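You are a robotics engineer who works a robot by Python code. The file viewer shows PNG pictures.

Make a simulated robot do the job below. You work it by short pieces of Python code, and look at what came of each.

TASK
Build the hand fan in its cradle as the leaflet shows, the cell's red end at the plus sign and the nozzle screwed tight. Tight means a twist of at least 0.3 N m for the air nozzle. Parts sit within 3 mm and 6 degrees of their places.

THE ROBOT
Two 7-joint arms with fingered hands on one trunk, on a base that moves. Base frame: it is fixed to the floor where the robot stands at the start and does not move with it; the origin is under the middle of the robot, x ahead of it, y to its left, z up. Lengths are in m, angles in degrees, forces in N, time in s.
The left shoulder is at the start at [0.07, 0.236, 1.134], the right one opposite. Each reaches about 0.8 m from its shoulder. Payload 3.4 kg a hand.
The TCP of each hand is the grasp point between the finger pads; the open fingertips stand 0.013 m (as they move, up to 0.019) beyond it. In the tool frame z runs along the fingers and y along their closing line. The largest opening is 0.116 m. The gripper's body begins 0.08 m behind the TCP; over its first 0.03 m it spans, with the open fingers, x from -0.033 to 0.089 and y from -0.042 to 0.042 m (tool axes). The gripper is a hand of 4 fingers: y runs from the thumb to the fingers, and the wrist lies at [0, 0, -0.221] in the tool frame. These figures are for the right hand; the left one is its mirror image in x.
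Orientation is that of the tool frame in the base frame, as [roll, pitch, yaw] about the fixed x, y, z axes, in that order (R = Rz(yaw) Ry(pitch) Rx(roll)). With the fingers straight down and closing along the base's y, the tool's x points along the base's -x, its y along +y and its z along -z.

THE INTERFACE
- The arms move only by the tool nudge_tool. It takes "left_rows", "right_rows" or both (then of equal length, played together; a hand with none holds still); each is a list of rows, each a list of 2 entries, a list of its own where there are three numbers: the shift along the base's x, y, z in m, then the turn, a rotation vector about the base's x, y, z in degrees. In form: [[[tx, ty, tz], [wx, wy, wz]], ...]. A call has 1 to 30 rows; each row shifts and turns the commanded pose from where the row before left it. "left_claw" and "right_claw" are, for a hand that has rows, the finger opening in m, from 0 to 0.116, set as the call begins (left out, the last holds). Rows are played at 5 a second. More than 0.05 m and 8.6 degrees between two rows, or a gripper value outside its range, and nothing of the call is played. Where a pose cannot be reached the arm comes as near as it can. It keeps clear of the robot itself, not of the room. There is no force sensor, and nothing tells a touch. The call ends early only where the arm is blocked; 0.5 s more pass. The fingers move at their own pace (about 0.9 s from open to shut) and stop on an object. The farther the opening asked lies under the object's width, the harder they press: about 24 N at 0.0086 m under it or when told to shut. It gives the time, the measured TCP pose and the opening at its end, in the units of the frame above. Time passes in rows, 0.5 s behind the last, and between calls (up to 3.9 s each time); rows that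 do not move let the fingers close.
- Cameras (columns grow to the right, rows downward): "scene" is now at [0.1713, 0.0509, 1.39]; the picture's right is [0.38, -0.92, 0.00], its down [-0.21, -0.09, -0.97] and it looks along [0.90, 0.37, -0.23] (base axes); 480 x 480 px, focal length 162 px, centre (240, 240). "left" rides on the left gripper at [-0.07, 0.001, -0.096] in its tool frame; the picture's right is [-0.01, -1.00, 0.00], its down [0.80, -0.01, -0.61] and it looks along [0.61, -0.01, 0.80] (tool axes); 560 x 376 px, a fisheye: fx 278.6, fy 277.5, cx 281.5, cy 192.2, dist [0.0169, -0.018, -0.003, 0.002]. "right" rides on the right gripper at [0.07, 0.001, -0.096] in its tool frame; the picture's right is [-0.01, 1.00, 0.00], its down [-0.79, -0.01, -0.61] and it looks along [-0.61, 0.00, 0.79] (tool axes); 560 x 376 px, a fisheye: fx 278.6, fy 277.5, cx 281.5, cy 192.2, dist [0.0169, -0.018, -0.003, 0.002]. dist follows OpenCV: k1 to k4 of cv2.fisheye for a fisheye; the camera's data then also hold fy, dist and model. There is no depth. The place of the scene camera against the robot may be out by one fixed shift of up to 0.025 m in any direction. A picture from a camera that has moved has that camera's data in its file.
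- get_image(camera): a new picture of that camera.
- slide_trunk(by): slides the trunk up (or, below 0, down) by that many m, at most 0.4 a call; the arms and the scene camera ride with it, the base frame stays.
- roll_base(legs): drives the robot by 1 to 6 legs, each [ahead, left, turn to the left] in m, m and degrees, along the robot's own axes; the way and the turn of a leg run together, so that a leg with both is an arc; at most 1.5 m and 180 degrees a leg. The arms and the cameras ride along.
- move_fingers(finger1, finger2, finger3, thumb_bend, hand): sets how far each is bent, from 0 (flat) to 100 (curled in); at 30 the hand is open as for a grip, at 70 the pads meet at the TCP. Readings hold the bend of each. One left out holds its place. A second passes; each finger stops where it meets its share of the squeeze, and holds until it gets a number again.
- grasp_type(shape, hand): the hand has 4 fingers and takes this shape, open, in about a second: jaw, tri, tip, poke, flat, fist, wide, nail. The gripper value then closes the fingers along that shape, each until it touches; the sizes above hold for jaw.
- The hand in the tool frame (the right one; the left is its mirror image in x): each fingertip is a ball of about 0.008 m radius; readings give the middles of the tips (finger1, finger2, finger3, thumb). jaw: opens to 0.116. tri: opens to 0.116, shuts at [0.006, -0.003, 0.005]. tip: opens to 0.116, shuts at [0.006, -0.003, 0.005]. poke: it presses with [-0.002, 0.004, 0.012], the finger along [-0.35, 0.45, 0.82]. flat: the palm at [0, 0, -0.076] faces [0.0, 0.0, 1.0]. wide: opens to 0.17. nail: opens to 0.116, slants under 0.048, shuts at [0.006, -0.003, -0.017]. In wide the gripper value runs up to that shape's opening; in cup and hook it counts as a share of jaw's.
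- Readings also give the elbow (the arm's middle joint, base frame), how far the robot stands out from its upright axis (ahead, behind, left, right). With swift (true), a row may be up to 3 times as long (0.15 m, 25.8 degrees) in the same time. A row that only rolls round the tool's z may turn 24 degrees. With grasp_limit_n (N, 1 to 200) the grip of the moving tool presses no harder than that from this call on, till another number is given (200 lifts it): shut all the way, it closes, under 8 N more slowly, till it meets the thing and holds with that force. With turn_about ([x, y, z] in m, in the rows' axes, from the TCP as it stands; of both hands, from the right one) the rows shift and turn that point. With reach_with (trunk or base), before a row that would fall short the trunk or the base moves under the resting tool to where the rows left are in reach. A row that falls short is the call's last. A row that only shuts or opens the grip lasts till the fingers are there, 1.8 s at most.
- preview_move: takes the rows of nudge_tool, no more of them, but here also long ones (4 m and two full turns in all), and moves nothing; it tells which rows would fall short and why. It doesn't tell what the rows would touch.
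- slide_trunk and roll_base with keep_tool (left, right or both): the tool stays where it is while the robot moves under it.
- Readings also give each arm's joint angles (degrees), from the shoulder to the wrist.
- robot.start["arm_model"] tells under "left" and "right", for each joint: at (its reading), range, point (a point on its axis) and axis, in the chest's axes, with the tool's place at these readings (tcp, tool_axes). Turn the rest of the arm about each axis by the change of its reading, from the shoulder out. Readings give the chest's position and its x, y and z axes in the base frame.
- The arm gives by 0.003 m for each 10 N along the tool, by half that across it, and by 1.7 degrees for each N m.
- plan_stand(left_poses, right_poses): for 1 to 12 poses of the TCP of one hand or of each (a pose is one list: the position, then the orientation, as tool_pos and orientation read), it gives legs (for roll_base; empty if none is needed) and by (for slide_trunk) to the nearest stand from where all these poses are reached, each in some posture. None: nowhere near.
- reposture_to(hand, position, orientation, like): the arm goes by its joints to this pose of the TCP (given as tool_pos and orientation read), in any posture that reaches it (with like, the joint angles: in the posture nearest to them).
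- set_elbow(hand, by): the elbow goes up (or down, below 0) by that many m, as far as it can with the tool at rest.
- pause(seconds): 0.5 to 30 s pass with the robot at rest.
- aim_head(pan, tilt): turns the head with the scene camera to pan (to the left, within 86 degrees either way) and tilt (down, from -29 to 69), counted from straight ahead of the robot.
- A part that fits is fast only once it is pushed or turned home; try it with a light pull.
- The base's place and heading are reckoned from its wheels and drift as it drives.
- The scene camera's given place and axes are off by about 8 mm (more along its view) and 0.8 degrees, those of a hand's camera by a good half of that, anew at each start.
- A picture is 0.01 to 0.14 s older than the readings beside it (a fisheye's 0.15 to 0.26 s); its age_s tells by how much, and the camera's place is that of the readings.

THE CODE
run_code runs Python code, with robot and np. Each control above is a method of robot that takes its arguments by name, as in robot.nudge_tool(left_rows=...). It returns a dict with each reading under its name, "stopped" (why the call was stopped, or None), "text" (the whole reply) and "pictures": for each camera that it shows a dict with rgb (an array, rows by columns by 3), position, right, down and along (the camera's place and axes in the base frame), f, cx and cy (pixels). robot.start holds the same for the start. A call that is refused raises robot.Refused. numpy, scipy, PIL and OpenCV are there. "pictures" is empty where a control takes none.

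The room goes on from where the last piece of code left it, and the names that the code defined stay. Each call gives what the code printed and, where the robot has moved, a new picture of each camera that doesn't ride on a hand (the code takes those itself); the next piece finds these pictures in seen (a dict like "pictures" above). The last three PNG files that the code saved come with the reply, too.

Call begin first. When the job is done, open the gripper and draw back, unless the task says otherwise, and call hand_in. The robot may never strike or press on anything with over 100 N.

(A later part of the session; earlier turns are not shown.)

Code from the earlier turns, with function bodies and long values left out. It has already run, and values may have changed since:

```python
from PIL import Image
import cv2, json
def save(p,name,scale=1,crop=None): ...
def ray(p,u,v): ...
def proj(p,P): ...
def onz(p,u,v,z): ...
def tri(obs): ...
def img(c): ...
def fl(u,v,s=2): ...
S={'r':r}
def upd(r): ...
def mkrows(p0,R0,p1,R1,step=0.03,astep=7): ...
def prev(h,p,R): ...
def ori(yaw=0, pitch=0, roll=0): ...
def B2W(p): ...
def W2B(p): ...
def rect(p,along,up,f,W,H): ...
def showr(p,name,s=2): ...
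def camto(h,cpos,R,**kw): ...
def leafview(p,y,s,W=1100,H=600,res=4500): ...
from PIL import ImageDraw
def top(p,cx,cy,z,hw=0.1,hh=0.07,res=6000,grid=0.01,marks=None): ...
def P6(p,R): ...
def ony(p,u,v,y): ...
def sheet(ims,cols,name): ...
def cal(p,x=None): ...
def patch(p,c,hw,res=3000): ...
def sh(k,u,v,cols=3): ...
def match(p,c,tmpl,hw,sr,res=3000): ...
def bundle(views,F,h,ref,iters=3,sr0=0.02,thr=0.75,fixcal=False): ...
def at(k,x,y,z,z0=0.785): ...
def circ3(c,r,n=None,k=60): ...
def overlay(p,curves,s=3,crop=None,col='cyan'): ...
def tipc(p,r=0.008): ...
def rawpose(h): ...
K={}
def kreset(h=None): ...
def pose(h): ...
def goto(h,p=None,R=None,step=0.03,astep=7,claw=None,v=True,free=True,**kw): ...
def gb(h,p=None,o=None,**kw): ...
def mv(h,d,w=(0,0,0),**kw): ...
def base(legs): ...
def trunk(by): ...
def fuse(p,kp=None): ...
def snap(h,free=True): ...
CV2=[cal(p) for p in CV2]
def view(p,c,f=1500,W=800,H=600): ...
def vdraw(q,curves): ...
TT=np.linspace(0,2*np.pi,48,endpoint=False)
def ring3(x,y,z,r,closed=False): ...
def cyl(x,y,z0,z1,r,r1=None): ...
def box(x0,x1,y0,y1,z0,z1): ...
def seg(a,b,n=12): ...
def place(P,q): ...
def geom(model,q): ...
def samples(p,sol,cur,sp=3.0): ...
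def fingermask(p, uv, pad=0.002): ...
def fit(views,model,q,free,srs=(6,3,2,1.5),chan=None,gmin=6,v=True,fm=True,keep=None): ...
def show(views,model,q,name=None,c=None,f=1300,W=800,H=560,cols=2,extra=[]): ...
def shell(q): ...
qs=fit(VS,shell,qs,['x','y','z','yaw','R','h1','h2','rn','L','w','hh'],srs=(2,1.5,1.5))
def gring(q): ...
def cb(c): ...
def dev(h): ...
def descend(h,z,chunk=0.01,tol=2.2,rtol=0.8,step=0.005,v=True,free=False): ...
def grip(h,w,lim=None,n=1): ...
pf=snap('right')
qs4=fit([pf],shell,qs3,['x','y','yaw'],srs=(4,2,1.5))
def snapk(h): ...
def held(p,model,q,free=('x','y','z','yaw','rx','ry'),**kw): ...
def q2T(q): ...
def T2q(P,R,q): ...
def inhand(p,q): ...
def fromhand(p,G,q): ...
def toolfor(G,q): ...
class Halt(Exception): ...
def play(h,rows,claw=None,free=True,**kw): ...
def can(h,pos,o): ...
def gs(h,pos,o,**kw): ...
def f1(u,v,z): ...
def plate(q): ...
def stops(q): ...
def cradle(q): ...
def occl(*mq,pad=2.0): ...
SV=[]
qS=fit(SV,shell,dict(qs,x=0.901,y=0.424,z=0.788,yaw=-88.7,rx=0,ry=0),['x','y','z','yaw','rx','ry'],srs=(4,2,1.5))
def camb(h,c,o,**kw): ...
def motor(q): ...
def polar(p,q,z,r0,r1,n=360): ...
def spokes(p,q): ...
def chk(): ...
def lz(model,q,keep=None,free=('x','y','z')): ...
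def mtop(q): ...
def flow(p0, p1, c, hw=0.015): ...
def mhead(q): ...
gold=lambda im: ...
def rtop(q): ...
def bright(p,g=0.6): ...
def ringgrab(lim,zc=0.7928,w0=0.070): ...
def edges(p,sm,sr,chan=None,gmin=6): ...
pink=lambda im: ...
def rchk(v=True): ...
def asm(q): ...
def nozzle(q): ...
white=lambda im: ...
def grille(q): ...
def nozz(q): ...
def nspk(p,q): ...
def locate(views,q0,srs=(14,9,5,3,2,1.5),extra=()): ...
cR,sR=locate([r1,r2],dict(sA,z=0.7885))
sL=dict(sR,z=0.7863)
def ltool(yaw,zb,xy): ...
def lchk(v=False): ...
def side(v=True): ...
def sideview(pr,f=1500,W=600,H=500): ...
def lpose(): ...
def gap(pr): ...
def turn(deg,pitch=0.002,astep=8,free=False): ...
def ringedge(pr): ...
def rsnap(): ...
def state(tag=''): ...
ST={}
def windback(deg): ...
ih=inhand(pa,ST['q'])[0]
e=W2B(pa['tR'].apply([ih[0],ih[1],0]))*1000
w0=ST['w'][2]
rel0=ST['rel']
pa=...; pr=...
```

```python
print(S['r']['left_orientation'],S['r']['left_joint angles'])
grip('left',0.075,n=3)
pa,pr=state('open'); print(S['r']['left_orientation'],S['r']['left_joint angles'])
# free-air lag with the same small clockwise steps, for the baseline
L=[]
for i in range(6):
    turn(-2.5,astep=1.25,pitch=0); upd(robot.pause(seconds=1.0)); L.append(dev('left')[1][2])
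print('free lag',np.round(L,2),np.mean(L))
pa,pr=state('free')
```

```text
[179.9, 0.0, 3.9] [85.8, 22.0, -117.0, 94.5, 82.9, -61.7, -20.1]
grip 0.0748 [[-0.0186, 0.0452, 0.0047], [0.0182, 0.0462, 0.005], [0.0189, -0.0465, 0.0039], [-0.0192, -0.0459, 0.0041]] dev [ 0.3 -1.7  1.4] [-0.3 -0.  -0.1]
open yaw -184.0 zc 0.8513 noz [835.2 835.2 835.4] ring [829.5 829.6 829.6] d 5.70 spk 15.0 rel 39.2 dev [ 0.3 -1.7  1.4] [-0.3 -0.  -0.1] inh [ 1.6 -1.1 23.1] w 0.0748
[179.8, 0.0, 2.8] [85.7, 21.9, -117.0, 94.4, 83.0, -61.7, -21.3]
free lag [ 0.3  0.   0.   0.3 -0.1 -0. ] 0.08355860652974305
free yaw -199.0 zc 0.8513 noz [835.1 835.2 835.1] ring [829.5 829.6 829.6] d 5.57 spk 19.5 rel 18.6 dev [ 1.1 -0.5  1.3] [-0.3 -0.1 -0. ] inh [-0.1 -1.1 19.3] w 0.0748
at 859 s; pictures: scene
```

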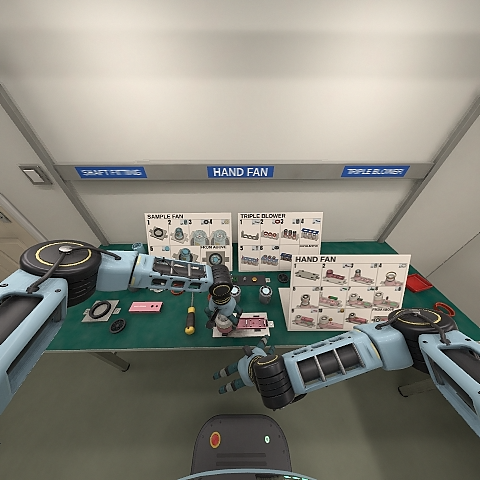

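```python
kreset('left')
mv('left',[0,0,50],step=0.01)
gs('left',[0.82,0.60,1.05],(-200,0))
gs('right',[0.80,0.30,0.95],(30,5))
gs('right',[0.82,0.24,1.08],(30,0))
base([[0.10,0.14,0.5]])
print(W2B(pose('right')[0]),W2B(pose('left')[0]))
gs('left',[0.86,0.78,1.10],(-200,0))
TVw=[]
for pos,o in [([1.04,0.42,0.93],(0,0)),([1.08,0.40,0.90],(20,-10)),([1.09,0.36,0.89],(90,-10)),([1.09,0.43,0.89],(90,-5))]:
    if not can('right',pos,o): continue
    gb('right',pos,o); TVw.append(snap('right'))
sheet([np.ascontiguousarray(cv2.resize(p['rgb'][::-1,::-1],None,fx=1.6,fy=1.6,interpolation=cv2.INTER_CUBIC)) for p in TVw],2,'a.png')
```

```text
left B [0.8932 0.4423 0.9036] err [0.2 0.1 1. ] [0. 0. 0.] w 0.0748 q [91, 24, -114, 99, 86, -66, -35]
left B [0.82   0.6013 1.0506] err [-0.   1.3  0.6] [ 0.3  0.1 -0. ] w 0.0747 q [111, 67, -110, 131, 95, -84, -50]
right B [0.8024 0.3006 0.9497] err [ 2.4  0.6 -0.3] [0.2 0.1 0.1] w 0.1702 q [71, 39, -91, 129, -113, 86, 152]
right B [0.8211 0.241  1.0789] err [ 1.1  1.  -1.1] [0.1 0.2 0.1] w 0.1702 q [84, 49, -76, 129, -86, 99, 142]
base [0.5611 0.5037 0.    ] 10.0 stands [0.422, 0.263, 0.545, 0.491]
[0.9145 0.3911 1.0799] [0.9118 0.7497 1.0496]
left B [0.8573 0.7789 1.1   ] err [-2.7 -1.1  0. ] [ 0.1 -0.4  0.1] w 0.0747 q [119, 81, -103, 140, 104, -96, -53]
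right B [1.0407 0.4193 0.9303] err [ 0.7 -0.7  0.3] [-0.2  0.3  0.1] w 0.1702 q [72, 33, -85, 94, -104, 86, 153]
right B [1.0786 0.3991 0.8999] err [-1.4 -0.9 -0.1] [ 0.1  0.1 -0. ] w 0.1702 q [72, 23, -87, 68, -98, 89, 118]
right B [1.0905 0.3581 0.8885] err [ 0.5 -1.9 -1.5] [ 0.   0.2 -0.2] w 0.1702 q [75, 29, -94, 77, -106, 84, 54]
right B [1.0874 0.4317 0.8903] err [-2.6  1.7  0.3] [ 0.1 -0.2  0.2] w 0.1702 q [74, 20, -92, 73, -104, 82, 57]
at 879 s; pictures: scene, a.png
```

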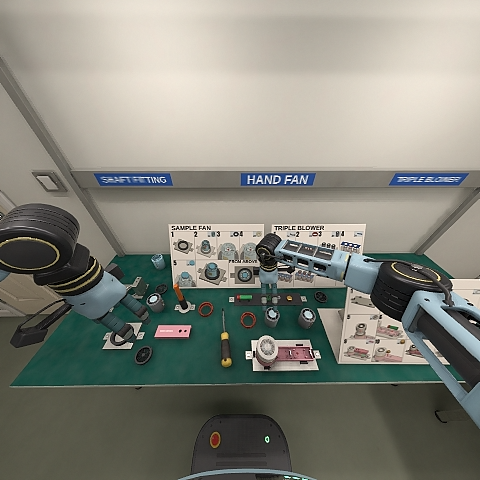

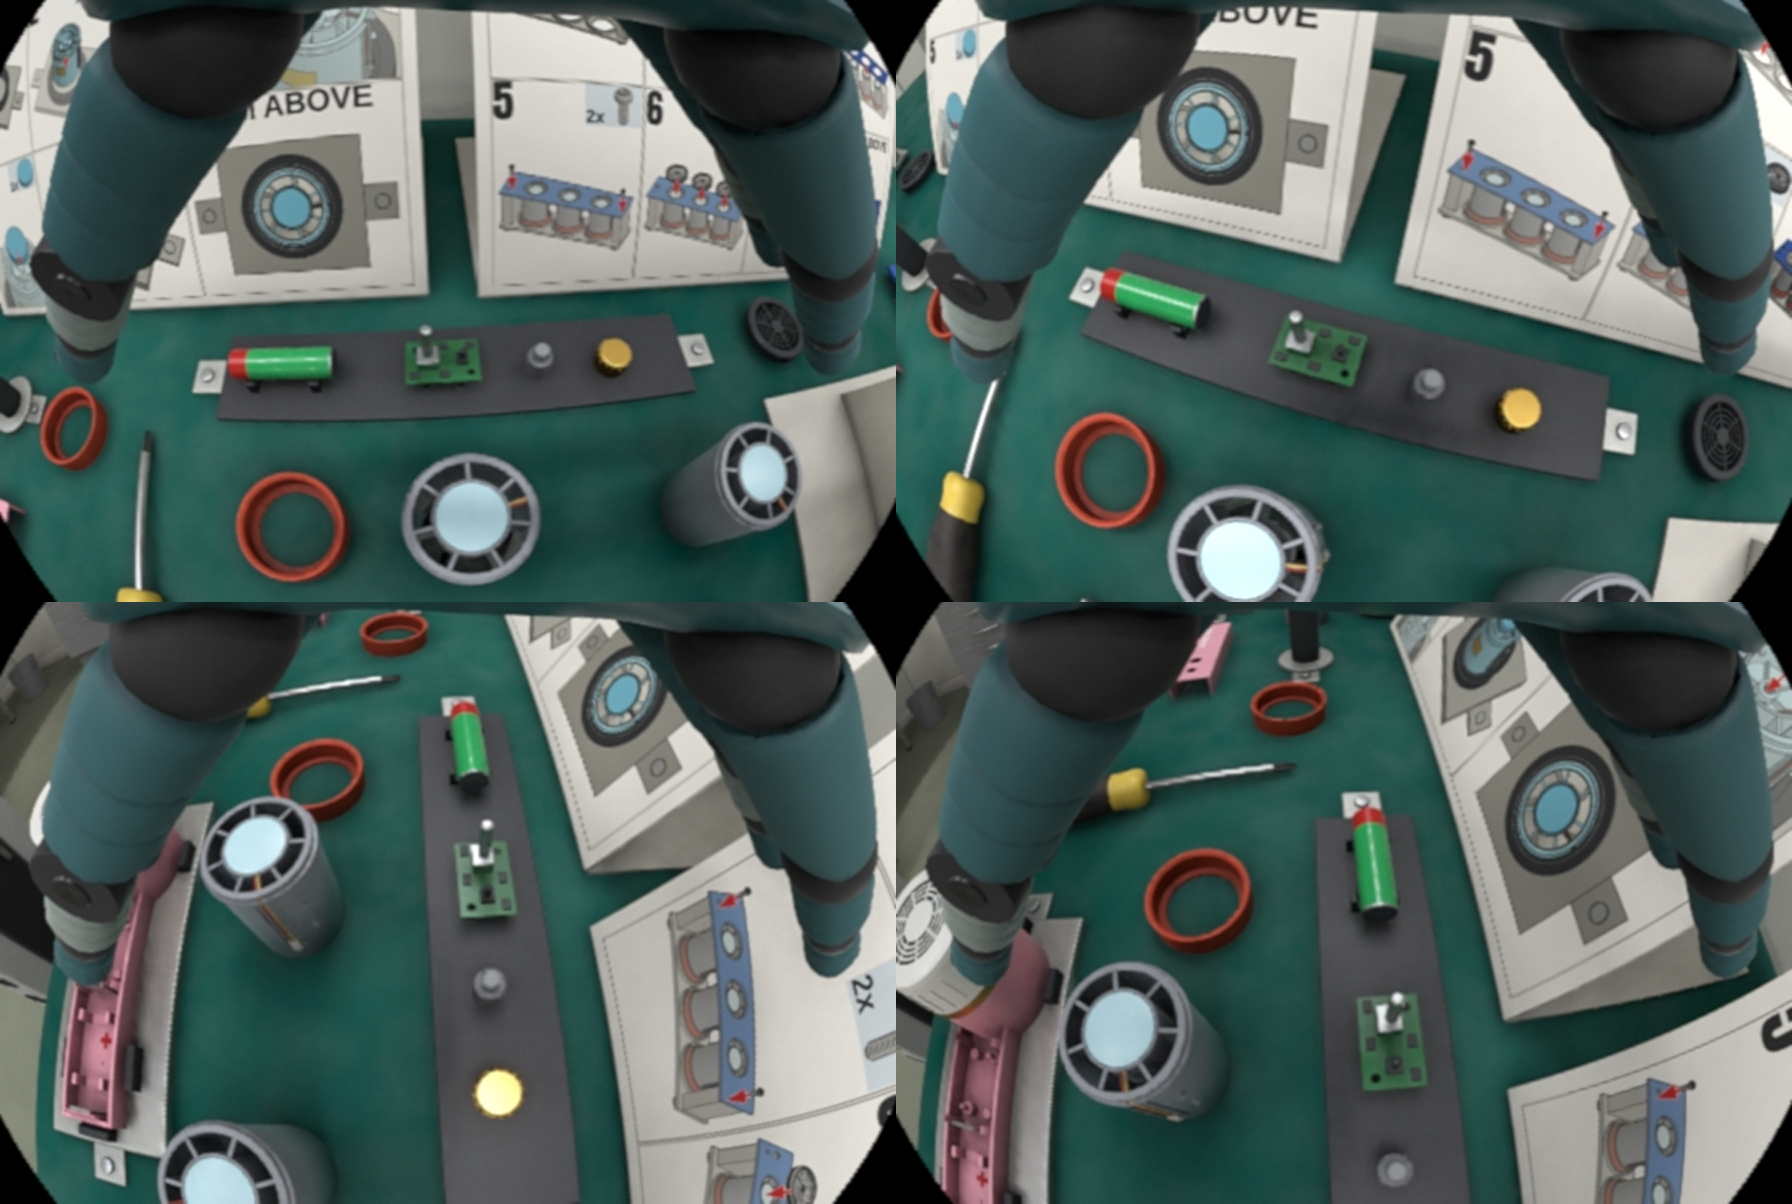

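```python
def ltop(p,q,x0,x1,y0,y1,z,res=10000,grid=0.005,marks=(),g=1.0):
    P0,R0=q2T(q); W=int((x1-x0)*res);H=int((y1-y0)*res)
    u,v=np.meshgrid(np.arange(W),np.arange(H))
    L=np.stack([x0+u/res,y1-v/res,np.full(u.shape,z)],-1); P=L@R0.as_matrix().T+P0
    m=proj(p,P).astype(np.float32); a=cv2.remap(np.asarray(p['rgb']),m[...,0]-0.5,m[...,1]-0.5,cv2.INTER_CUBIC)
    if g!=1: a=(255*(a/255.)**g).astype(np.uint8)
    im=Image.fromarray(a); d=ImageDraw.Draw(im)
    for x in np.arange(np.ceil(x0/grid)*grid,x1,grid):
        d.text(((x-x0)*res-8,2),'%.0f'%(x*1000),fill='yellow')
        for y in np.arange(np.ceil(y0/grid)*grid,y1,grid):
            a_,b_=(x-x0)*res,(y1-y)*res; d.ellipse([a_-1,b_-1,a_+1,b_+1],fill='yellow')
    for y in np.arange(np.ceil(y0/grid)*grid,y1,grid): d.text((2,(y1-y)*res-5),'%.0f'%(y*1000),fill='yellow')
    for mk in marks:
        a_,b_=(mk[0]-x0)*res,(y1-mk[1])*res
        if len(mk)>2: rr=mk[2]*res; d.ellipse([a_-rr,b_-rr,a_+rr,b_+rr],outline='cyan')
        d.line([(a_-6,b_),(a_+6,b_)],fill='cyan'); d.line([(a_,b_-6),(a_,b_+6)],fill='cyan')
    return im
# each view gets its own shell pose, to take out the pose noise
def handle(q): return [box(0.03,q['L'],-q['w'],q['w'],0,q['hh'])],[]
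SQ=[]
for p in SV:
    SQ.append((p,fit([p],shell,dict(qS,rx=0,ry=0),['x','y','z','yaw'],srs=(2,1.5),chan=pink,gmin=5,v=False)))
for p in [CV2[k] for k in (10,12,13,14,15)]:
    SQ.append((p,fit([p],shell,qs,['x','y','z','yaw'],srs=(2,1.5),chan=pink,gmin=5,v=False)))
SQ.append((pf,qs4))
sheet([ltop(*SQ[k],0.03,0.165,-0.025,0.025,0.016,res=9000) for k in (1,3,6,10)],1,'a.png')
```

```text
at 879 s; pictures: a.png
```

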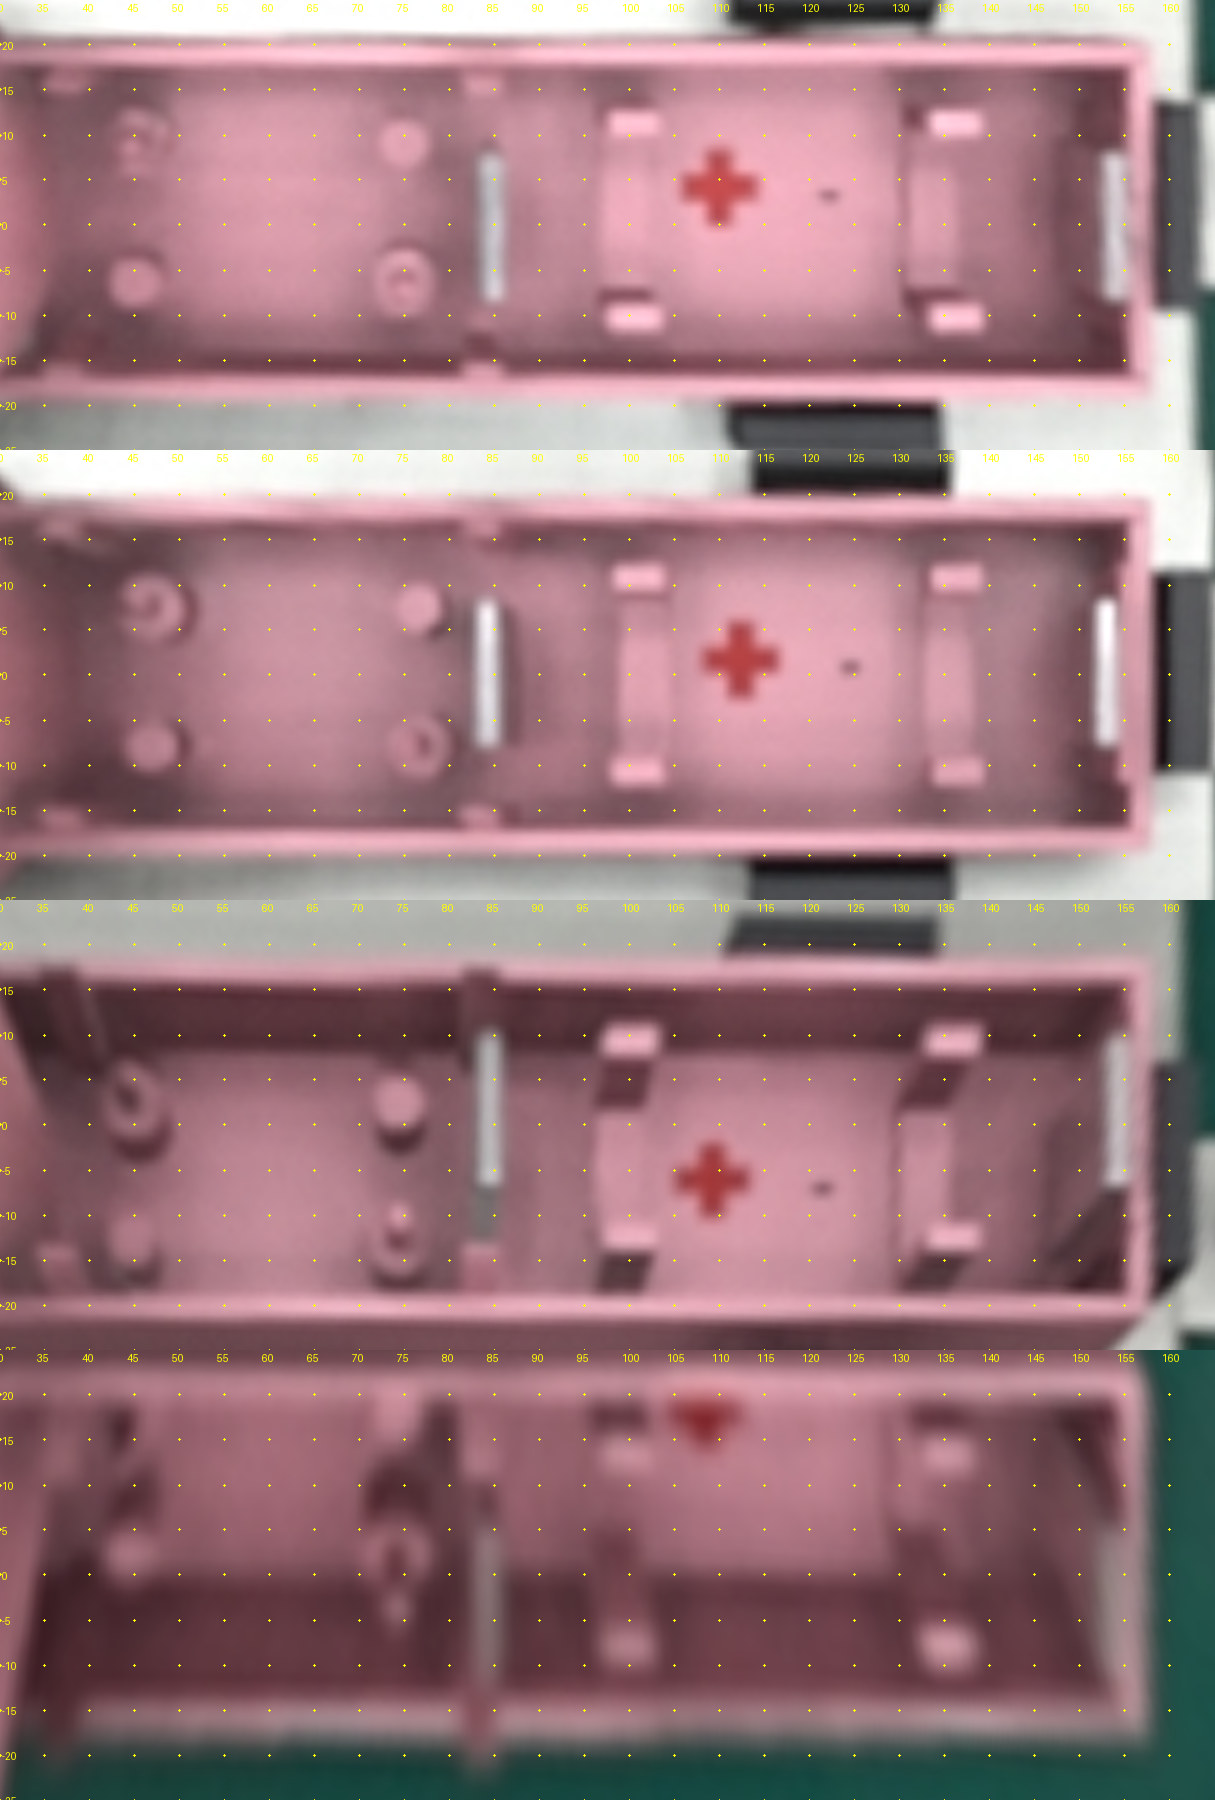

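```python
def ltri(items,x0=0.03,y1=0.025,z=0.016,res=9000):
    A=np.zeros((3,3));b=np.zeros(3);L=[]
    for (p,q),(u,v) in items:
        P0,R0=q2T(q); c=R0.inv().apply(p['position']-P0); d=np.array([x0+u/res,y1-v/res,z])-c; d/=np.linalg.norm(d)
        Q=np.eye(3)-np.outer(d,d);A+=Q;b+=Q@c;L.append((c,Q))
    X=np.linalg.solve(A,b); return (X*1000).round(1),[round(float(np.linalg.norm(Q@(X-c))*1000),1) for c,Q in L]
vs=[SQ[k] for k in (1,3,6,10)]
for nm,pp in {'cA':[(491,227),(487,223),(489,208)],'cB':[(1114,226),(1106,222),(1118,211)],'pr1':[(634,124),(638,127),(632,141),(628,105)],'pr2':[(635,317),(637,321),(629,337),(628,295)],'pr3':[(955,122),(957,127),(953,141),(948,105)],'post1':[(403,144),(419,157),(399,202)],'post2':[(134,283),(152,297),(133,338),(128,205)],'pin':[(404,281),(414,294),(401,314),(397,262)],'boss':[(404,283),(419,296),(399,338),(396,207)],'boss2':[(138,143),(156,158),(134,200)],'plus':[(720,187),(741,210),(712,280),(706,65)],'saddle':[(625,222),(644,225),(620,258)]}.items():
    print(nm,*ltri(list(zip(vs,pp))))
def xcyl(x0,x1,r,z=0):
    return np.vstack([np.stack([np.full(48,x),r*np.cos(TT),z+r*np.sin(TT)],-1) for x in(x0,x1)])
def cell(q): return [xcyl(-q['hl'],q['hl'],q['R'])],[]
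def sv(k,u,v): return (559.5-(u-896*(k%2))/1.6,375.5-(v-602*(k//2))/1.6)
c0=W2B(tri([(TVw[0],*sv(0,282,362)),(TVw[1],*sv(1,1155,298)),(TVw[2],*sv(2,470,746)),(TVw[3],*sv(3,1374,864))])[0]); print(c0)
sat=lambda im: im.max(-1)-im.min(-1)+0.3*im.max(-1)
qe=fit(TVw,cell,dict(x=c0[0],y=c0[1],z=c0[2],yaw=-86.5,hl=0.0325,R=0.009),['x','y','z','yaw','hl','R'],srs=(4,3,2,1.5),chan=sat,gmin=4)
show(TVw,cell,qe,'a.png',f=2000,W=800,H=600)
```

```text
cA [84.4  0.2 18.4] [0.1, 0.1, 0.2]
cB [152.8   0.2  18.2] [0.1, 0.4, 0.3]
pr1 [100.5  10.9  14. ] [0.2, 0.2, 0.1, 0.4]
pr2 [100.5 -10.8  13.6] [0.4, 0.2, 0.3, 0.3]
pr3 [136.5  11.   14. ] [0.3, 0.1, 0.3, 0.4]
post1 [74.5  8.1  7.7] [0.2, 0.2, 0.3]
post2 [43.4 -8.   8.1] [0.1, 0.5, 0.2, 0.5]
pin [74.7 -7.6 12.8] [0.7, 0.6, 0.4, 0.8]
boss [74.5 -8.   8.3] [0.2, 0.4, 0.3, 0.4]
boss2 [43.8  8.2  7.7] [0.1, 0.4, 0.6]
plus [111.8   2.2   3.1] [0.3, 0.2, 0.2, 0.4]
saddle [100.3  -0.1  10.3] [0.5, 0.9, 0.6]
[1.1007 0.5217 0.7955]
fit n 289 med|e| 0.23 x=1.0993(0.08) y=0.5228(0.18) z=0.7989(0.25) yaw=-86.8472(0.15) hl=0.0292(0.13) R=0.0089(0.05)
at 879 s; pictures: a.png
```

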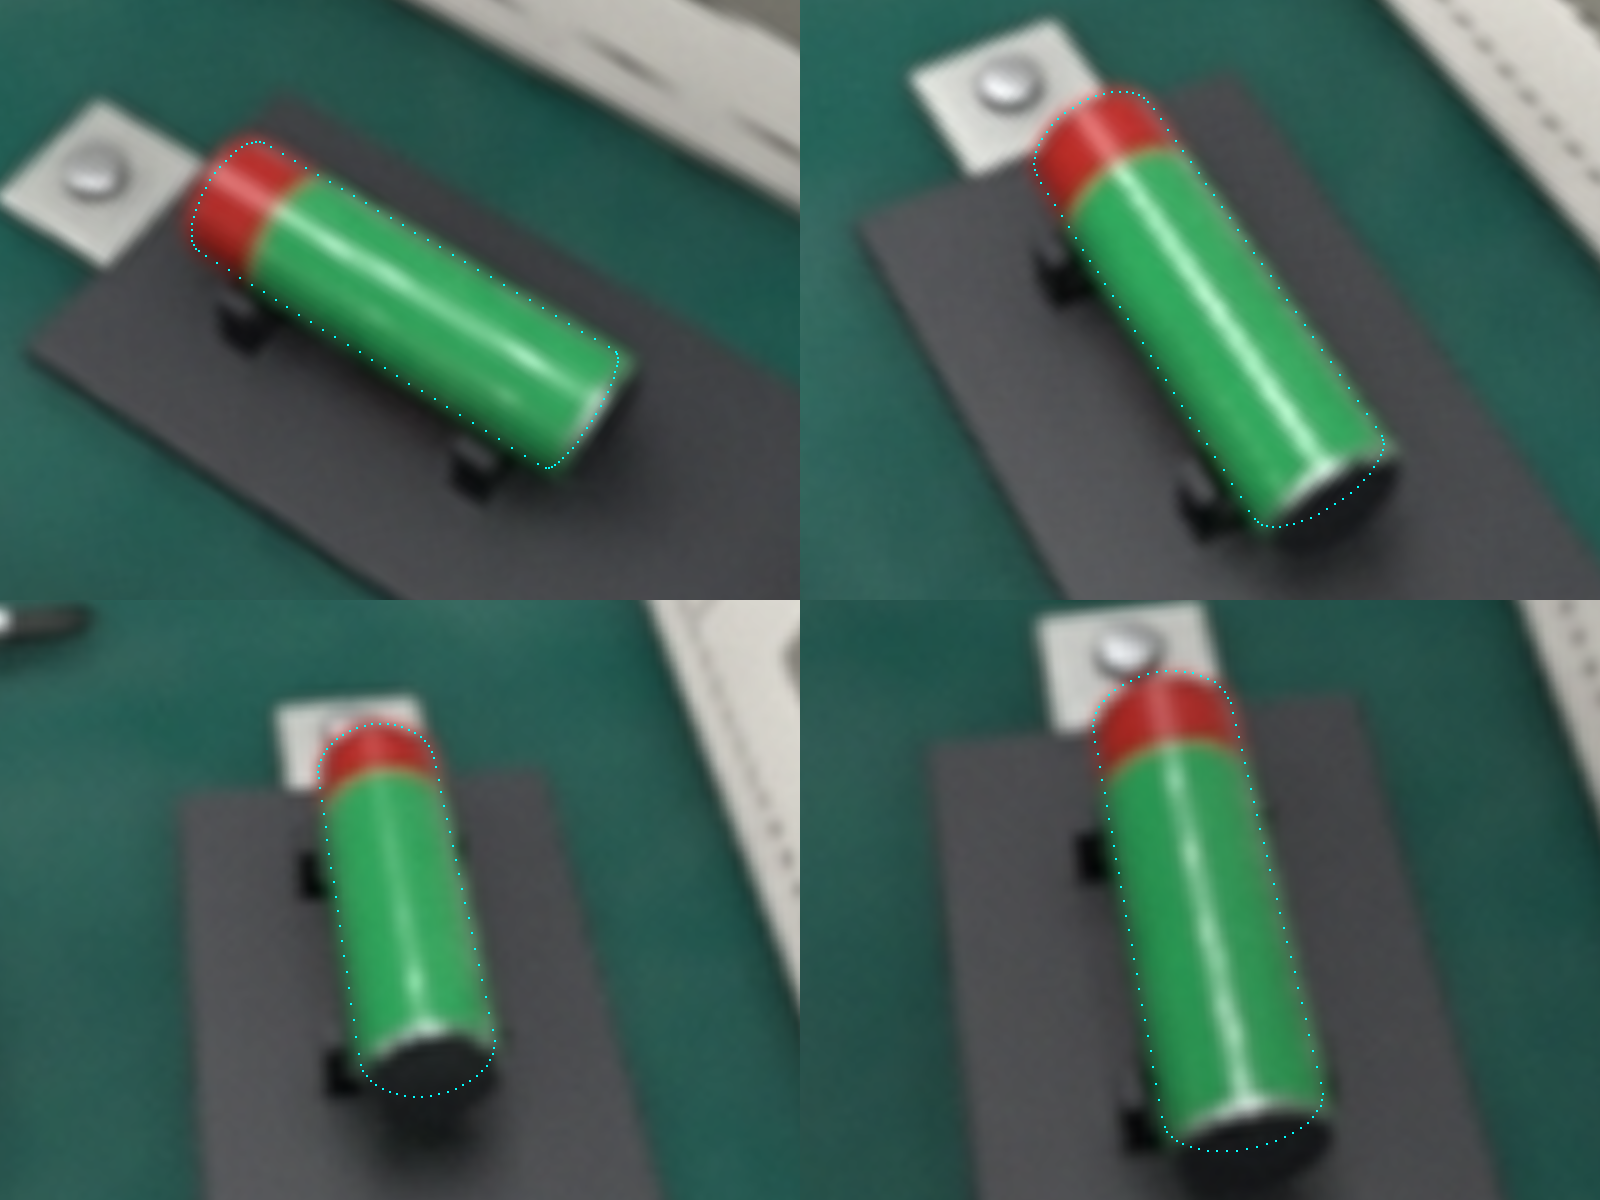

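```python
upd(robot.grasp_type(shape='jaw',hand='right'))
EV=[]
for pos,o,w in [([1.10,0.522,0.86],(93,0),0.08),([1.10,0.522,0.85],(45,0),0.08),([1.10,0.522,0.84],(3,0),0.10),([1.10,0.55,0.835],(3,0),0.10),([1.10,0.50,0.835],(3,0),0.10)]:
    if not can('right',pos,o): continue
    gb('right',pos,o,claw=w); EV.append(snap('right'))
qe2=dict(qe,rx=0,ry=0)
sheet([ltop(p,qe2,-0.045,0.045,-0.02,0.02,0.0,res=10000,g=0.7) for p in EV],2,'a.png')
```

```text
right B [1.0993 0.522  0.8576] err [-0.7  0.  -2.4] [ 0.1  0.  -0.2] w 0.0786 q [70, 2, -91, 51, -104, 76, 50]
right B [1.1002 0.5224 0.8502] err [0.2 0.4 0.2] [-0.2  0.1  0.2] w 0.0794 q [68, 1, -89, 48, -106, 76, 96]
right B [1.1007 0.5217 0.8409] err [ 0.7 -0.3  0.9] [-0.4 -0.3  0.2] w 0.099 q [66, 0, -87, 46, -109, 75, 137]
right B [1.1023 0.5498 0.836 ] err [ 2.3 -0.2  1. ] [ 0.2  0.1 -0.1] w 0.099 q [66, -8, -87, 34, -108, 74, 134]
right B [1.1021 0.4981 0.8347] err [ 2.1 -1.9 -0.3] [ 0.1  0.  -0.1] w 0.099 q [66, 5, -87, 51, -108, 75, 137]
at 890 s; pictures: scene, a.png
```

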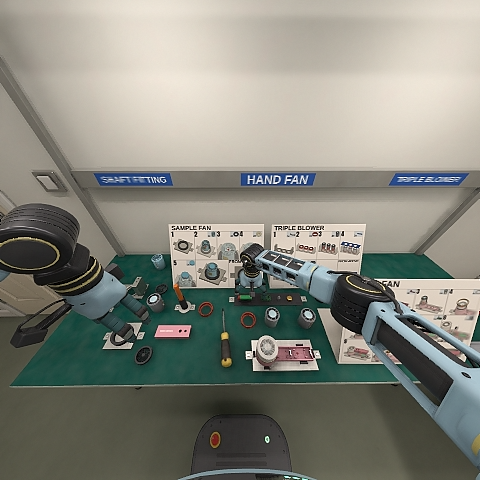

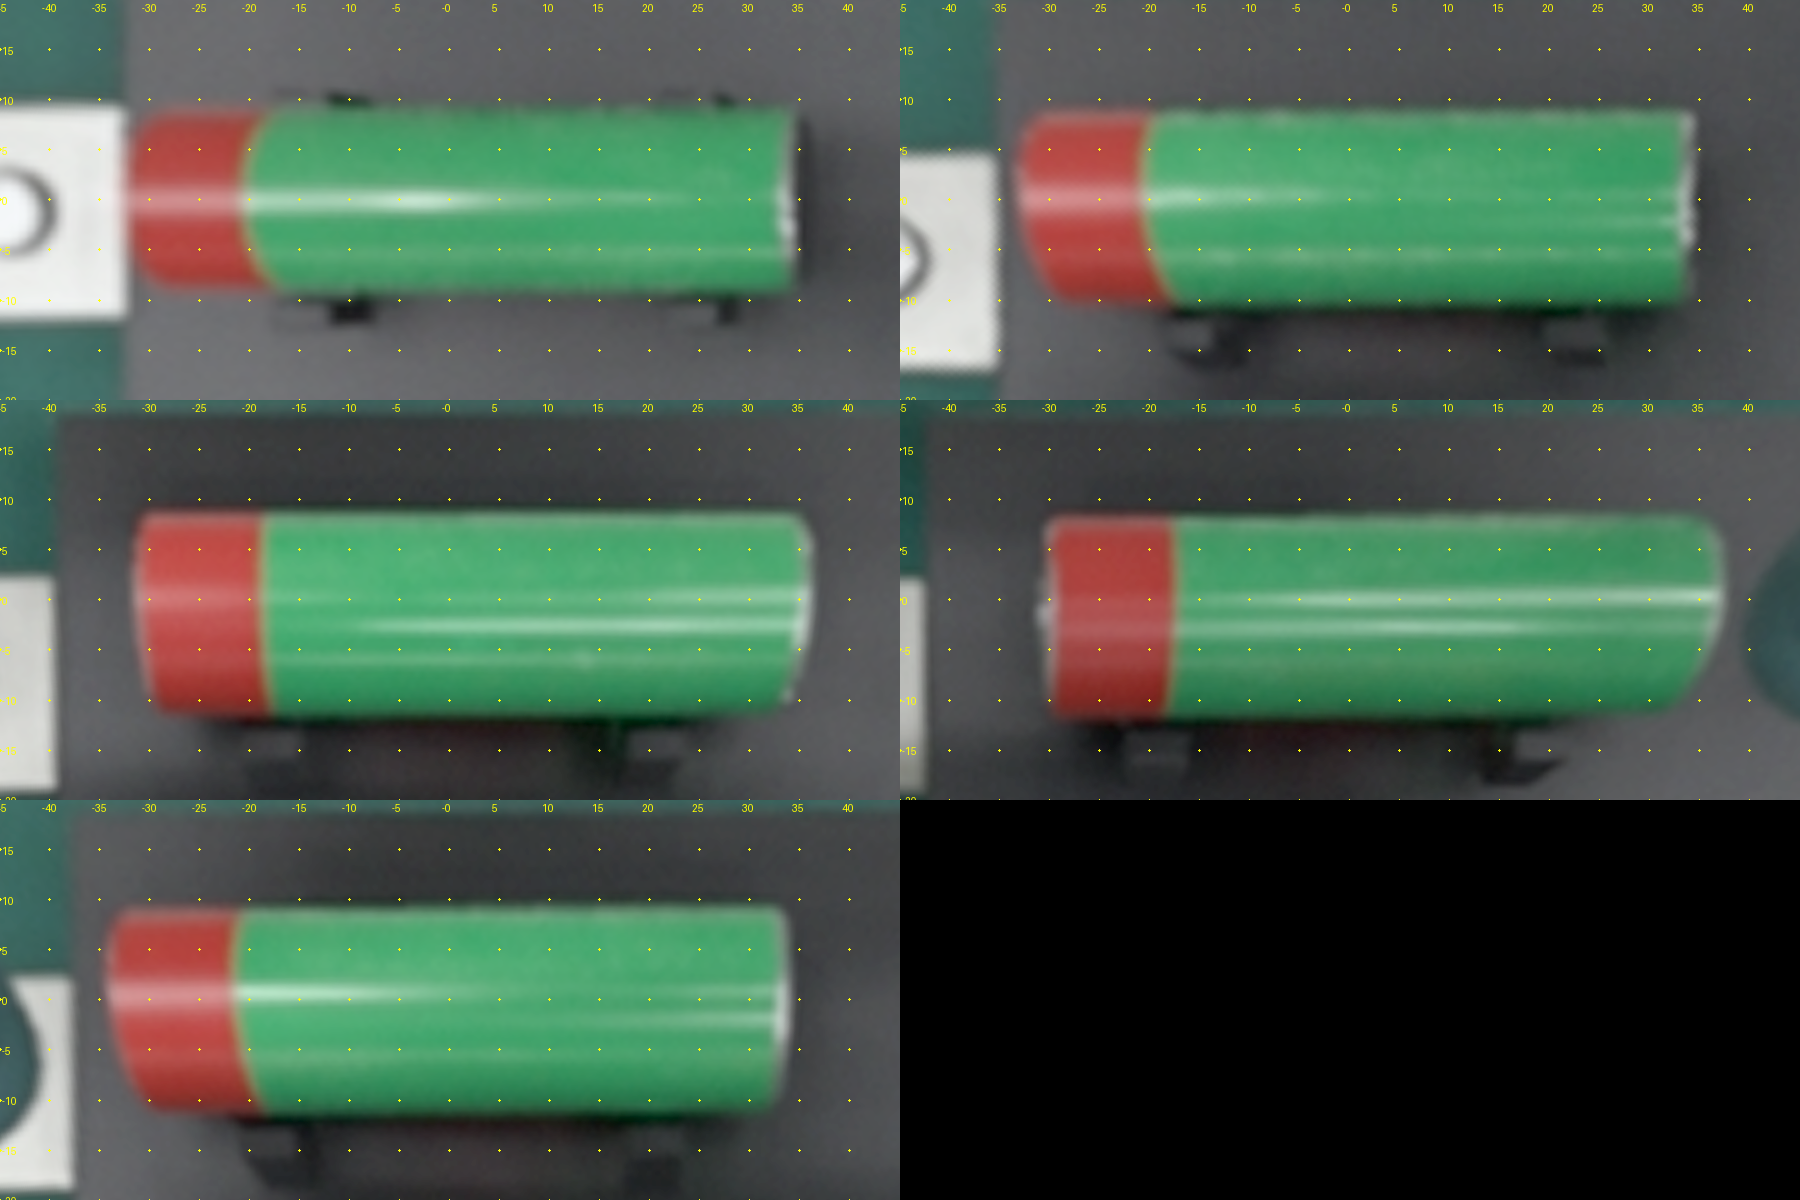

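```python
def arc(x,r,a0=35,a1=145,n=14):
    t=np.radians(np.linspace(a0,a1,n)); return np.stack([np.full(n,x),r*np.cos(t),r*np.sin(t)],-1)
def cell(q): return [xcyl(q['xa'],0.0325,q['R'])],[arc(q['xb'],q['R'])]
c_=place(np.array([[0.0014,0,0]]),qe)[0]
qe=dict(qe,x=c_[0],y=c_[1],z=0.7975,xa=-0.0313,xb=-0.0194)
qe=fit(EV+TVw[:2],cell,qe,['x','y','z','yaw','xa','xb','R'],srs=(3,2,1.5),gmin=6)
hy=qe['yaw']+180
gs('right',[qe['x'],qe['y'],0.85],(45,0))
gs('right',[qe['x'],qe['y'],0.835],(hy,0),claw=0.036)
pa=snap('right'); q1=fit([pa],cell,qe,['x','y','yaw'],srs=(3,2,1.5))
show([EV[2],EV[3],EV[1],pa],cell,qe,'a.png',f=1200,W=800,H=600)
```

```text
fit n 868 med|e| 0.62 x=1.0992(0.05) y=0.5222(0.06) z=0.7962(0.13) yaw=-86.7820(0.09) xa=-0.0308(0.09) xb=-0.0189(0.08) R=0.0093(0.03)
right B [1.0991 0.5225 0.8508] err [-0.1  0.2  0.8] [-0.2 -0.1 -0.4] w 0.099 q [68, 2, -89, 49, -106, 76, 97]
right B [1.0994 0.5218 0.8358] err [ 0.2 -0.4  0.8] [0.3 0.1 0.4] w 0.0354 q [68, 0, -92, 46, -103, 73, 47]
fit n 127 med|e| 0.35 x=1.0989(0.05) y=0.5219(0.10) yaw=-86.7719(0.14)
at 895 s; pictures: scene, a.png
```

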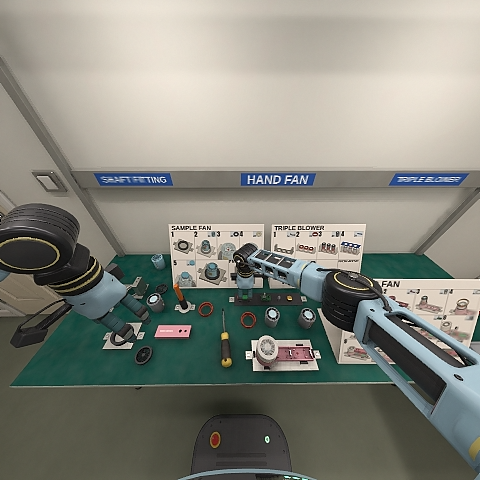

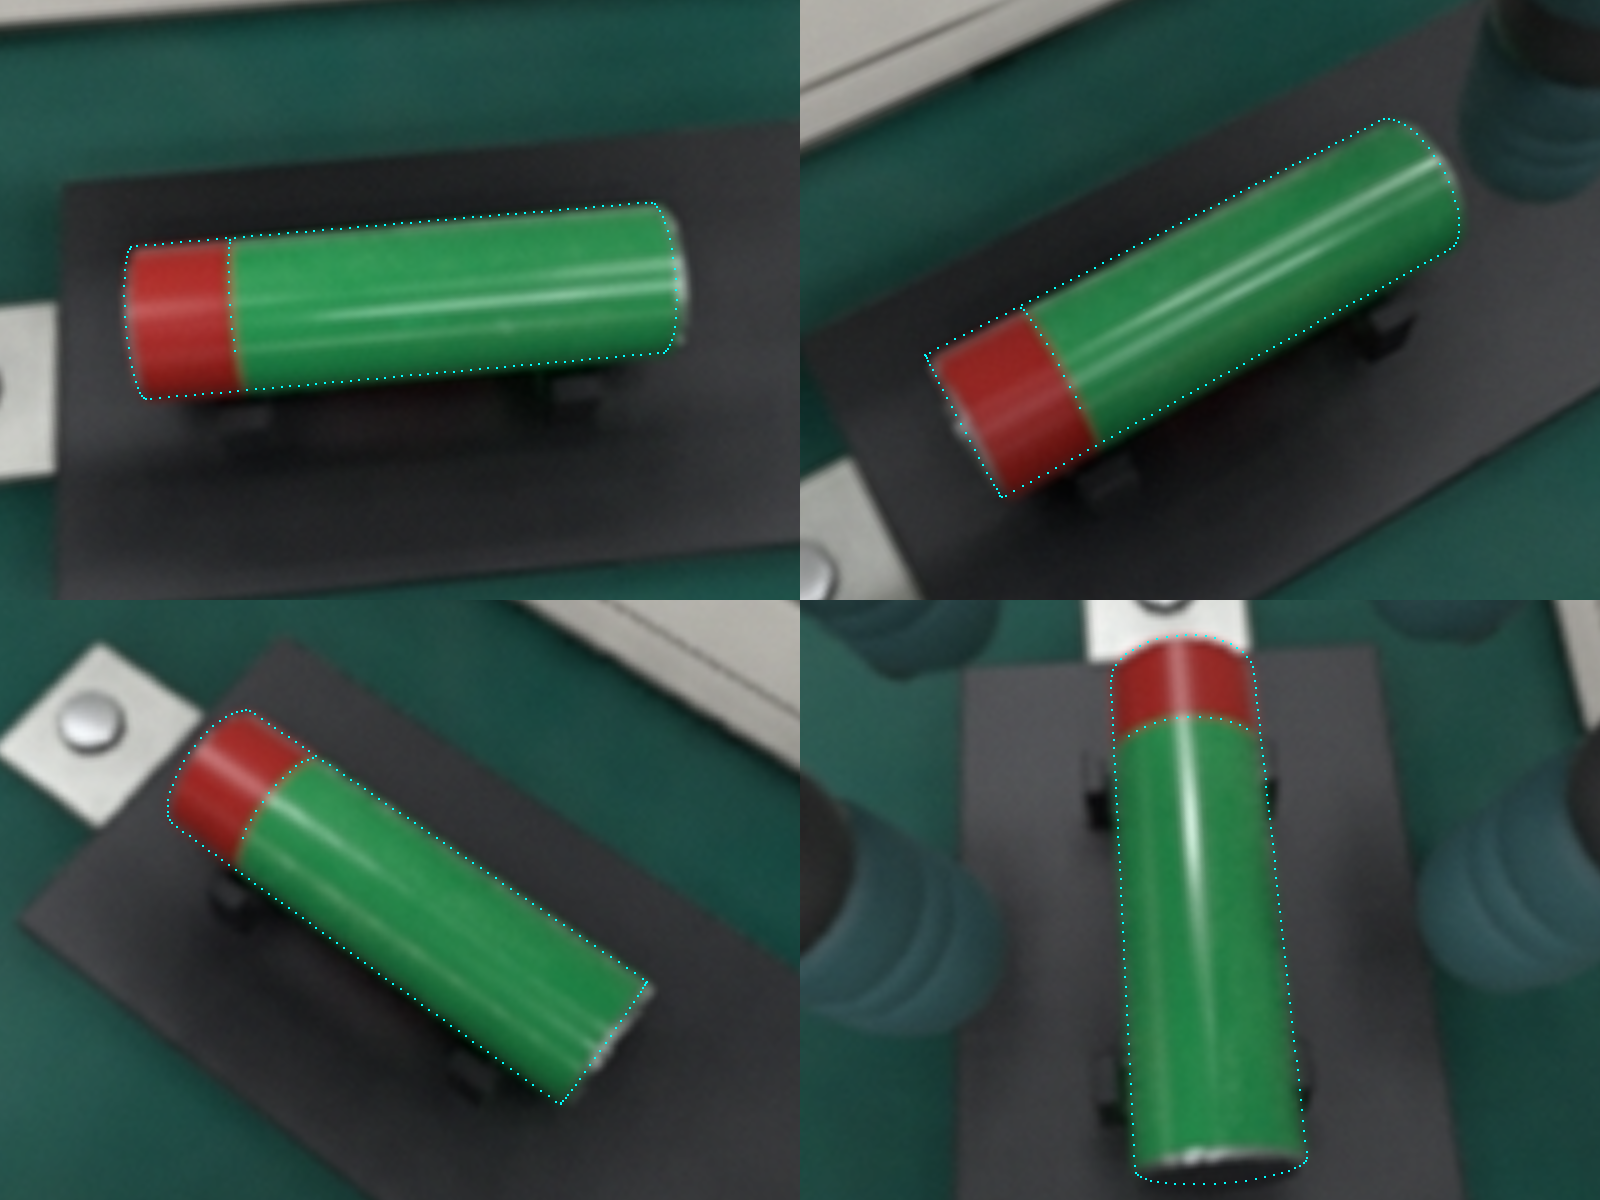

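```python
descend('right',0.8033,chunk=0.011)
pa=snap('right'); q1=fit([pa],cell,qe,['x','y','z','yaw'],srs=(3,2,1.5)); print(inhand(pa,q1)[0])
grip('right',0.0,lim=10,n=3)
pg=snap('right'); qg=held(pg,cell,qe,free=('x','y','z','yaw'),srs=(3,2,1.5)); print(inhand(pg,qg)[0])
mv('right',[0,0,15],step=0.003)
ph=snap('right'); qh=held(ph,cell,dict(qg,z=qg['z']+0.015),free=('x','y','z','yaw'),srs=(3,2,1.5)); Ge=inhand(ph,qh); print(Ge[0],S['r']['right_gripper_width'])
show([pg],cell,qg,None)
sheet(show([pg],cell,qg,f=800,W=700,H=600)+show([ph],cell,qh,f=800,W=700,H=600),2,'a.png')
```

```text
z 0.8242 dev [ 0.3  0.5 -0.9] [0.1 0.1 0.1] w 0.0354
  z 0.8132 dev [ 1.5 -0.1  1.4] [0.1 0.1 0.1] w 0.0354
  z 0.8033 dev [1.2 0.1 0.4] [0.1 0.1 0.1] w 0.0354
fit n 134 med|e| 0.3 x=1.0990(0.03) y=0.5236(0.20) z=0.7942(0.22) yaw=-86.7506(0.10)
[-0.0012  0.001   0.009 ]
grip 0.0153 [[0.019, 0.0141, 0.0037], [-0.0192, 0.0139, 0.0042], [-0.0194, -0.013, 0.0036], [0.0174, -0.0129, 0.003]] dev [-0.3  1.   2. ] [0.  0.1 0.1]
fit n 65 med|e| 0.45 x=1.0983(0.09) y=0.5238(0.20) z=0.7943(0.24) yaw=-86.3619(0.21)
[-0.0013  0.001   0.01  ]
right B [1.0992 0.5222 0.8189] err [0.  0.1 0.6] [ 0.2 -0.   0.1] w 0.0152 q [66, -1, -92, 41, -104, 71, 45]
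fit n 67 med|e| 0.28 x=1.0982(0.06) y=0.5234(0.16) z=0.8086(0.21) yaw=-86.8211(0.17)
[-0.0014  0.0011  0.0099] 0.0152
at 903 s; pictures: scene, a.png
```

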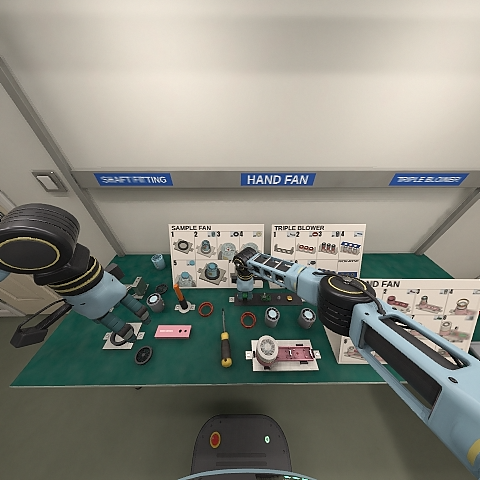

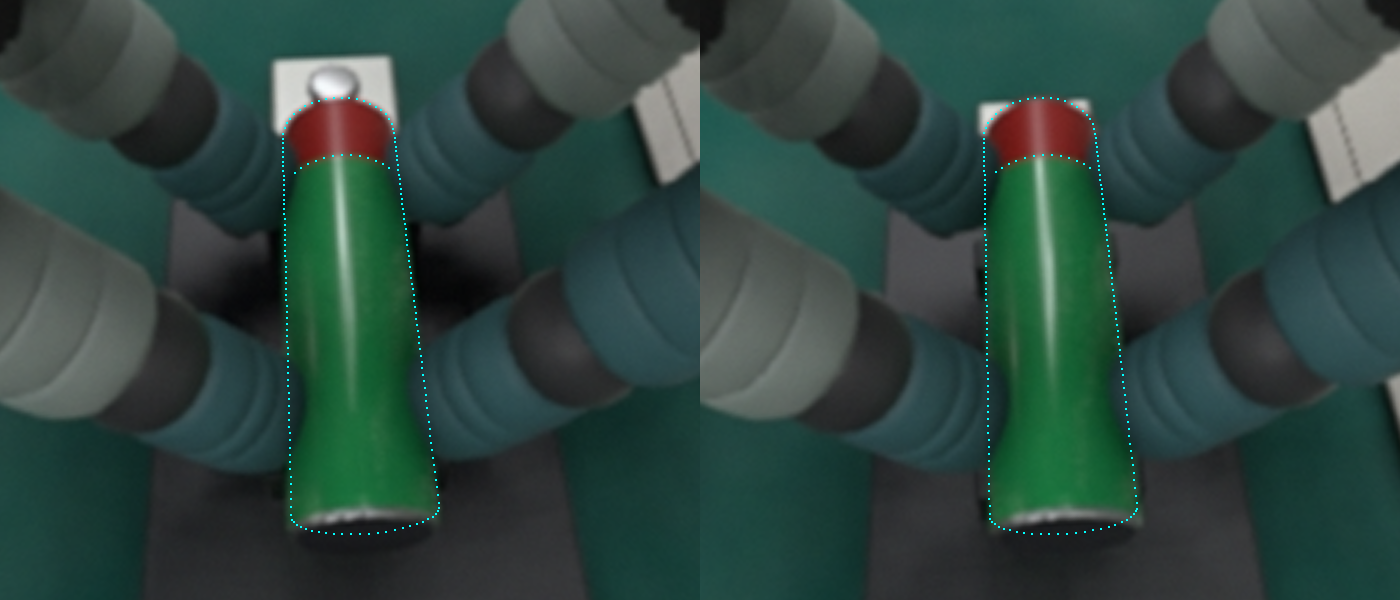

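```python
rows2=[[B2W(d).tolist(),[0,0,0]] for d in [[0,0,0.015],[0,0,-0.015],[0,0,0.015],[0,0.01,0],[0,-0.01,0],[0,0,-0.015]]]
play('right',rows2); upd(robot.pause(seconds=5))
ph=snap('right'); qh=held(ph,cell,qh,free=('x','y','z','yaw'),srs=(3,2,1.5)); Ge=inhand(ph,qh); print(Ge[0],S['r']['right_gripper_width'])
assert abs(Ge[0][2]-0.0099)<0.001
gs('right',[1.09,0.50,0.92],(93.3,0),step=0.015)
gs('right',[0.93,0.33,0.92],(93.3,0),step=0.02)
gs('right',[0.895,0.325,0.88],(93.3,0),step=0.015)
pa=snap('right')
def shellN(q): return [cyl(0,0,0,0.0755,q['R']),box(0.02,q['L'],-q['w'],q['w'],0,q['hh'])],[]
qa=held(pa,cell,fromhand(pa,Ge,qe),free=('x','y','z','yaw'),srs=(3,2,1.5))
c1=fit([pa],plate,dict(cR),['x','y','yaw'],srs=(12,8,5,3,2,1.5),gmin=25,keep=occl((shellN,sR),(cell,qa),pad=5))
upd(robot.grasp_type(shape='wide',hand='left'))
print(can('left',[0.76,0.36,0.83],(-180,-25)))
show([pa],cradle,c1,'a.png',f=550,W=800,H=700,cols=1)
```

```text
fit n 66 med|e| 0.39 x=1.0981(0.06) y=0.5225(0.21) z=0.8080(0.28) yaw=-86.5722(0.17)
[-0.0003  0.0011  0.009 ] 0.0148
right B [1.0889 0.5007 0.9201] err [-1.1  0.7  0.1] [-0.3 -0.   0.2] w 0.0148 q [76, 12, -90, 67, -101, 82, 55]
right B [0.9281 0.3291 0.9198] err [-1.9 -0.9 -0.2] [-0.2  0.2 -0.3] w 0.0148 q [73, 60, -94, 126, -108, 80, 67]
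right B [0.8955 0.3253 0.8797] err [ 0.5  0.3 -0.3] [-0.2  0.2 -0.3] w 0.0141 q [67, 62, -98, 129, -116, 75, 71]
fit n 64 med|e| 0.14 x=0.8942(0.05) y=0.3263(0.15) z=0.8696(0.19) yaw=-86.8018(0.14)
fit n 109 med|e| 0.22 x=0.8919(0.13) y=0.4438(0.10) yaw=-86.6530(0.06)
CANNOT [0.76, 0.36, 0.83] (-180, -25) left hand would fall short: row 1, 2, 3, 4, 5, 6 (row 1: joint 4 at its end (1 is at the shoulder); short by 0.053 m and 4.0 degrees; no clear posture reaches the last pose from here; it does with the base -0.1 m ahead and 0.0 to the left; it does with the tool turned by [-8.0, -12.0, -4.0] degrees about the base axes; with reach_with the robot looks for a place from which the rows are in reach)
False
at 918 s; pictures: scene, a.png
```

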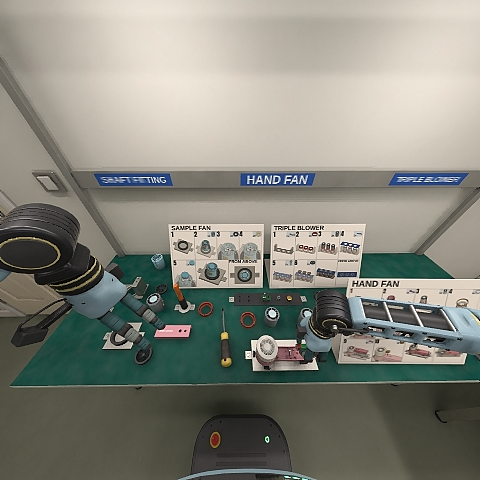

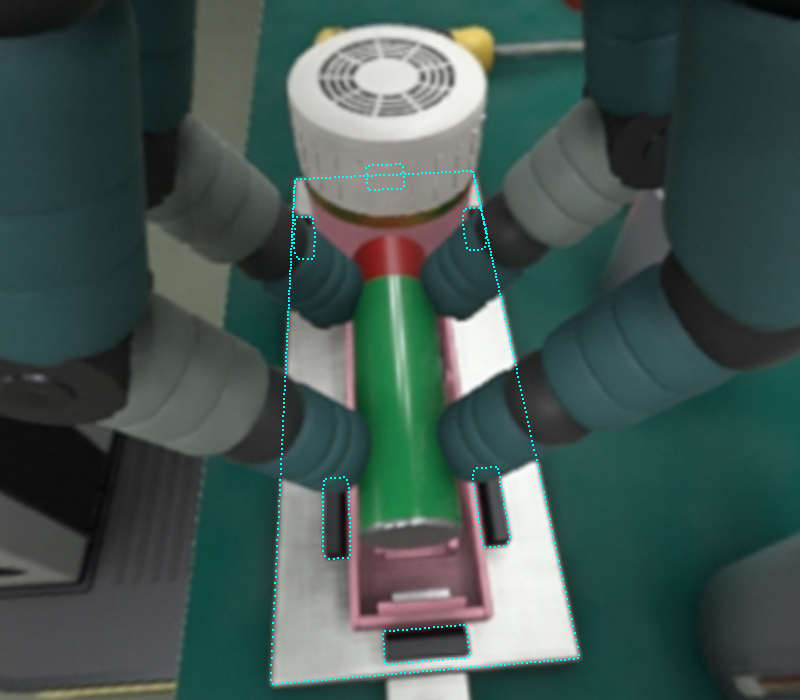

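```python
r=upd(robot.roll_base(legs=[[-0.14,-0.04,0]],keep_tool='right')); upd(robot.pause(seconds=0.5)); kreset()
print(W2B(pose('right')[0]),W2B(pose('left')[0]),r['robot x, y, heading'],r['right_gripper_width'])
gs('left',[0.74,0.52,1.0],(-180,-10))
gs('left',[0.755,0.36,0.86],(-185,-20))
gs('left',[0.775,0.335,0.812],(-177,-22))
pl=snap('left'); showr(pl,'a.png')
```

```text
[0.8949 0.3277 0.8793] [0.7181 0.7318 1.1005] [0.3621, 0.5083, 10.0] 0.014
left B [0.7411 0.5186 0.9995] err [ 1.1 -1.4 -0.5] [ 0.1 -0.  -0.2] w 0.1701 q [103, 26, -107, 132, 80, -75, 13]
left B [0.7532 0.3613 0.8627] err [-1.8  1.3  2.7] [ 0.  -0.   0.2] w 0.1701 q [82, -11, -118, 96, 58, -70, 23]
left B [0.7757 0.3357 0.8107] err [ 0.7  0.7 -1.3] [ 0.2 -0.1  0.1] w 0.1701 q [66, -16, -115, 77, 47, -74, 20]
at 929 s; pictures: scene, a.png
```

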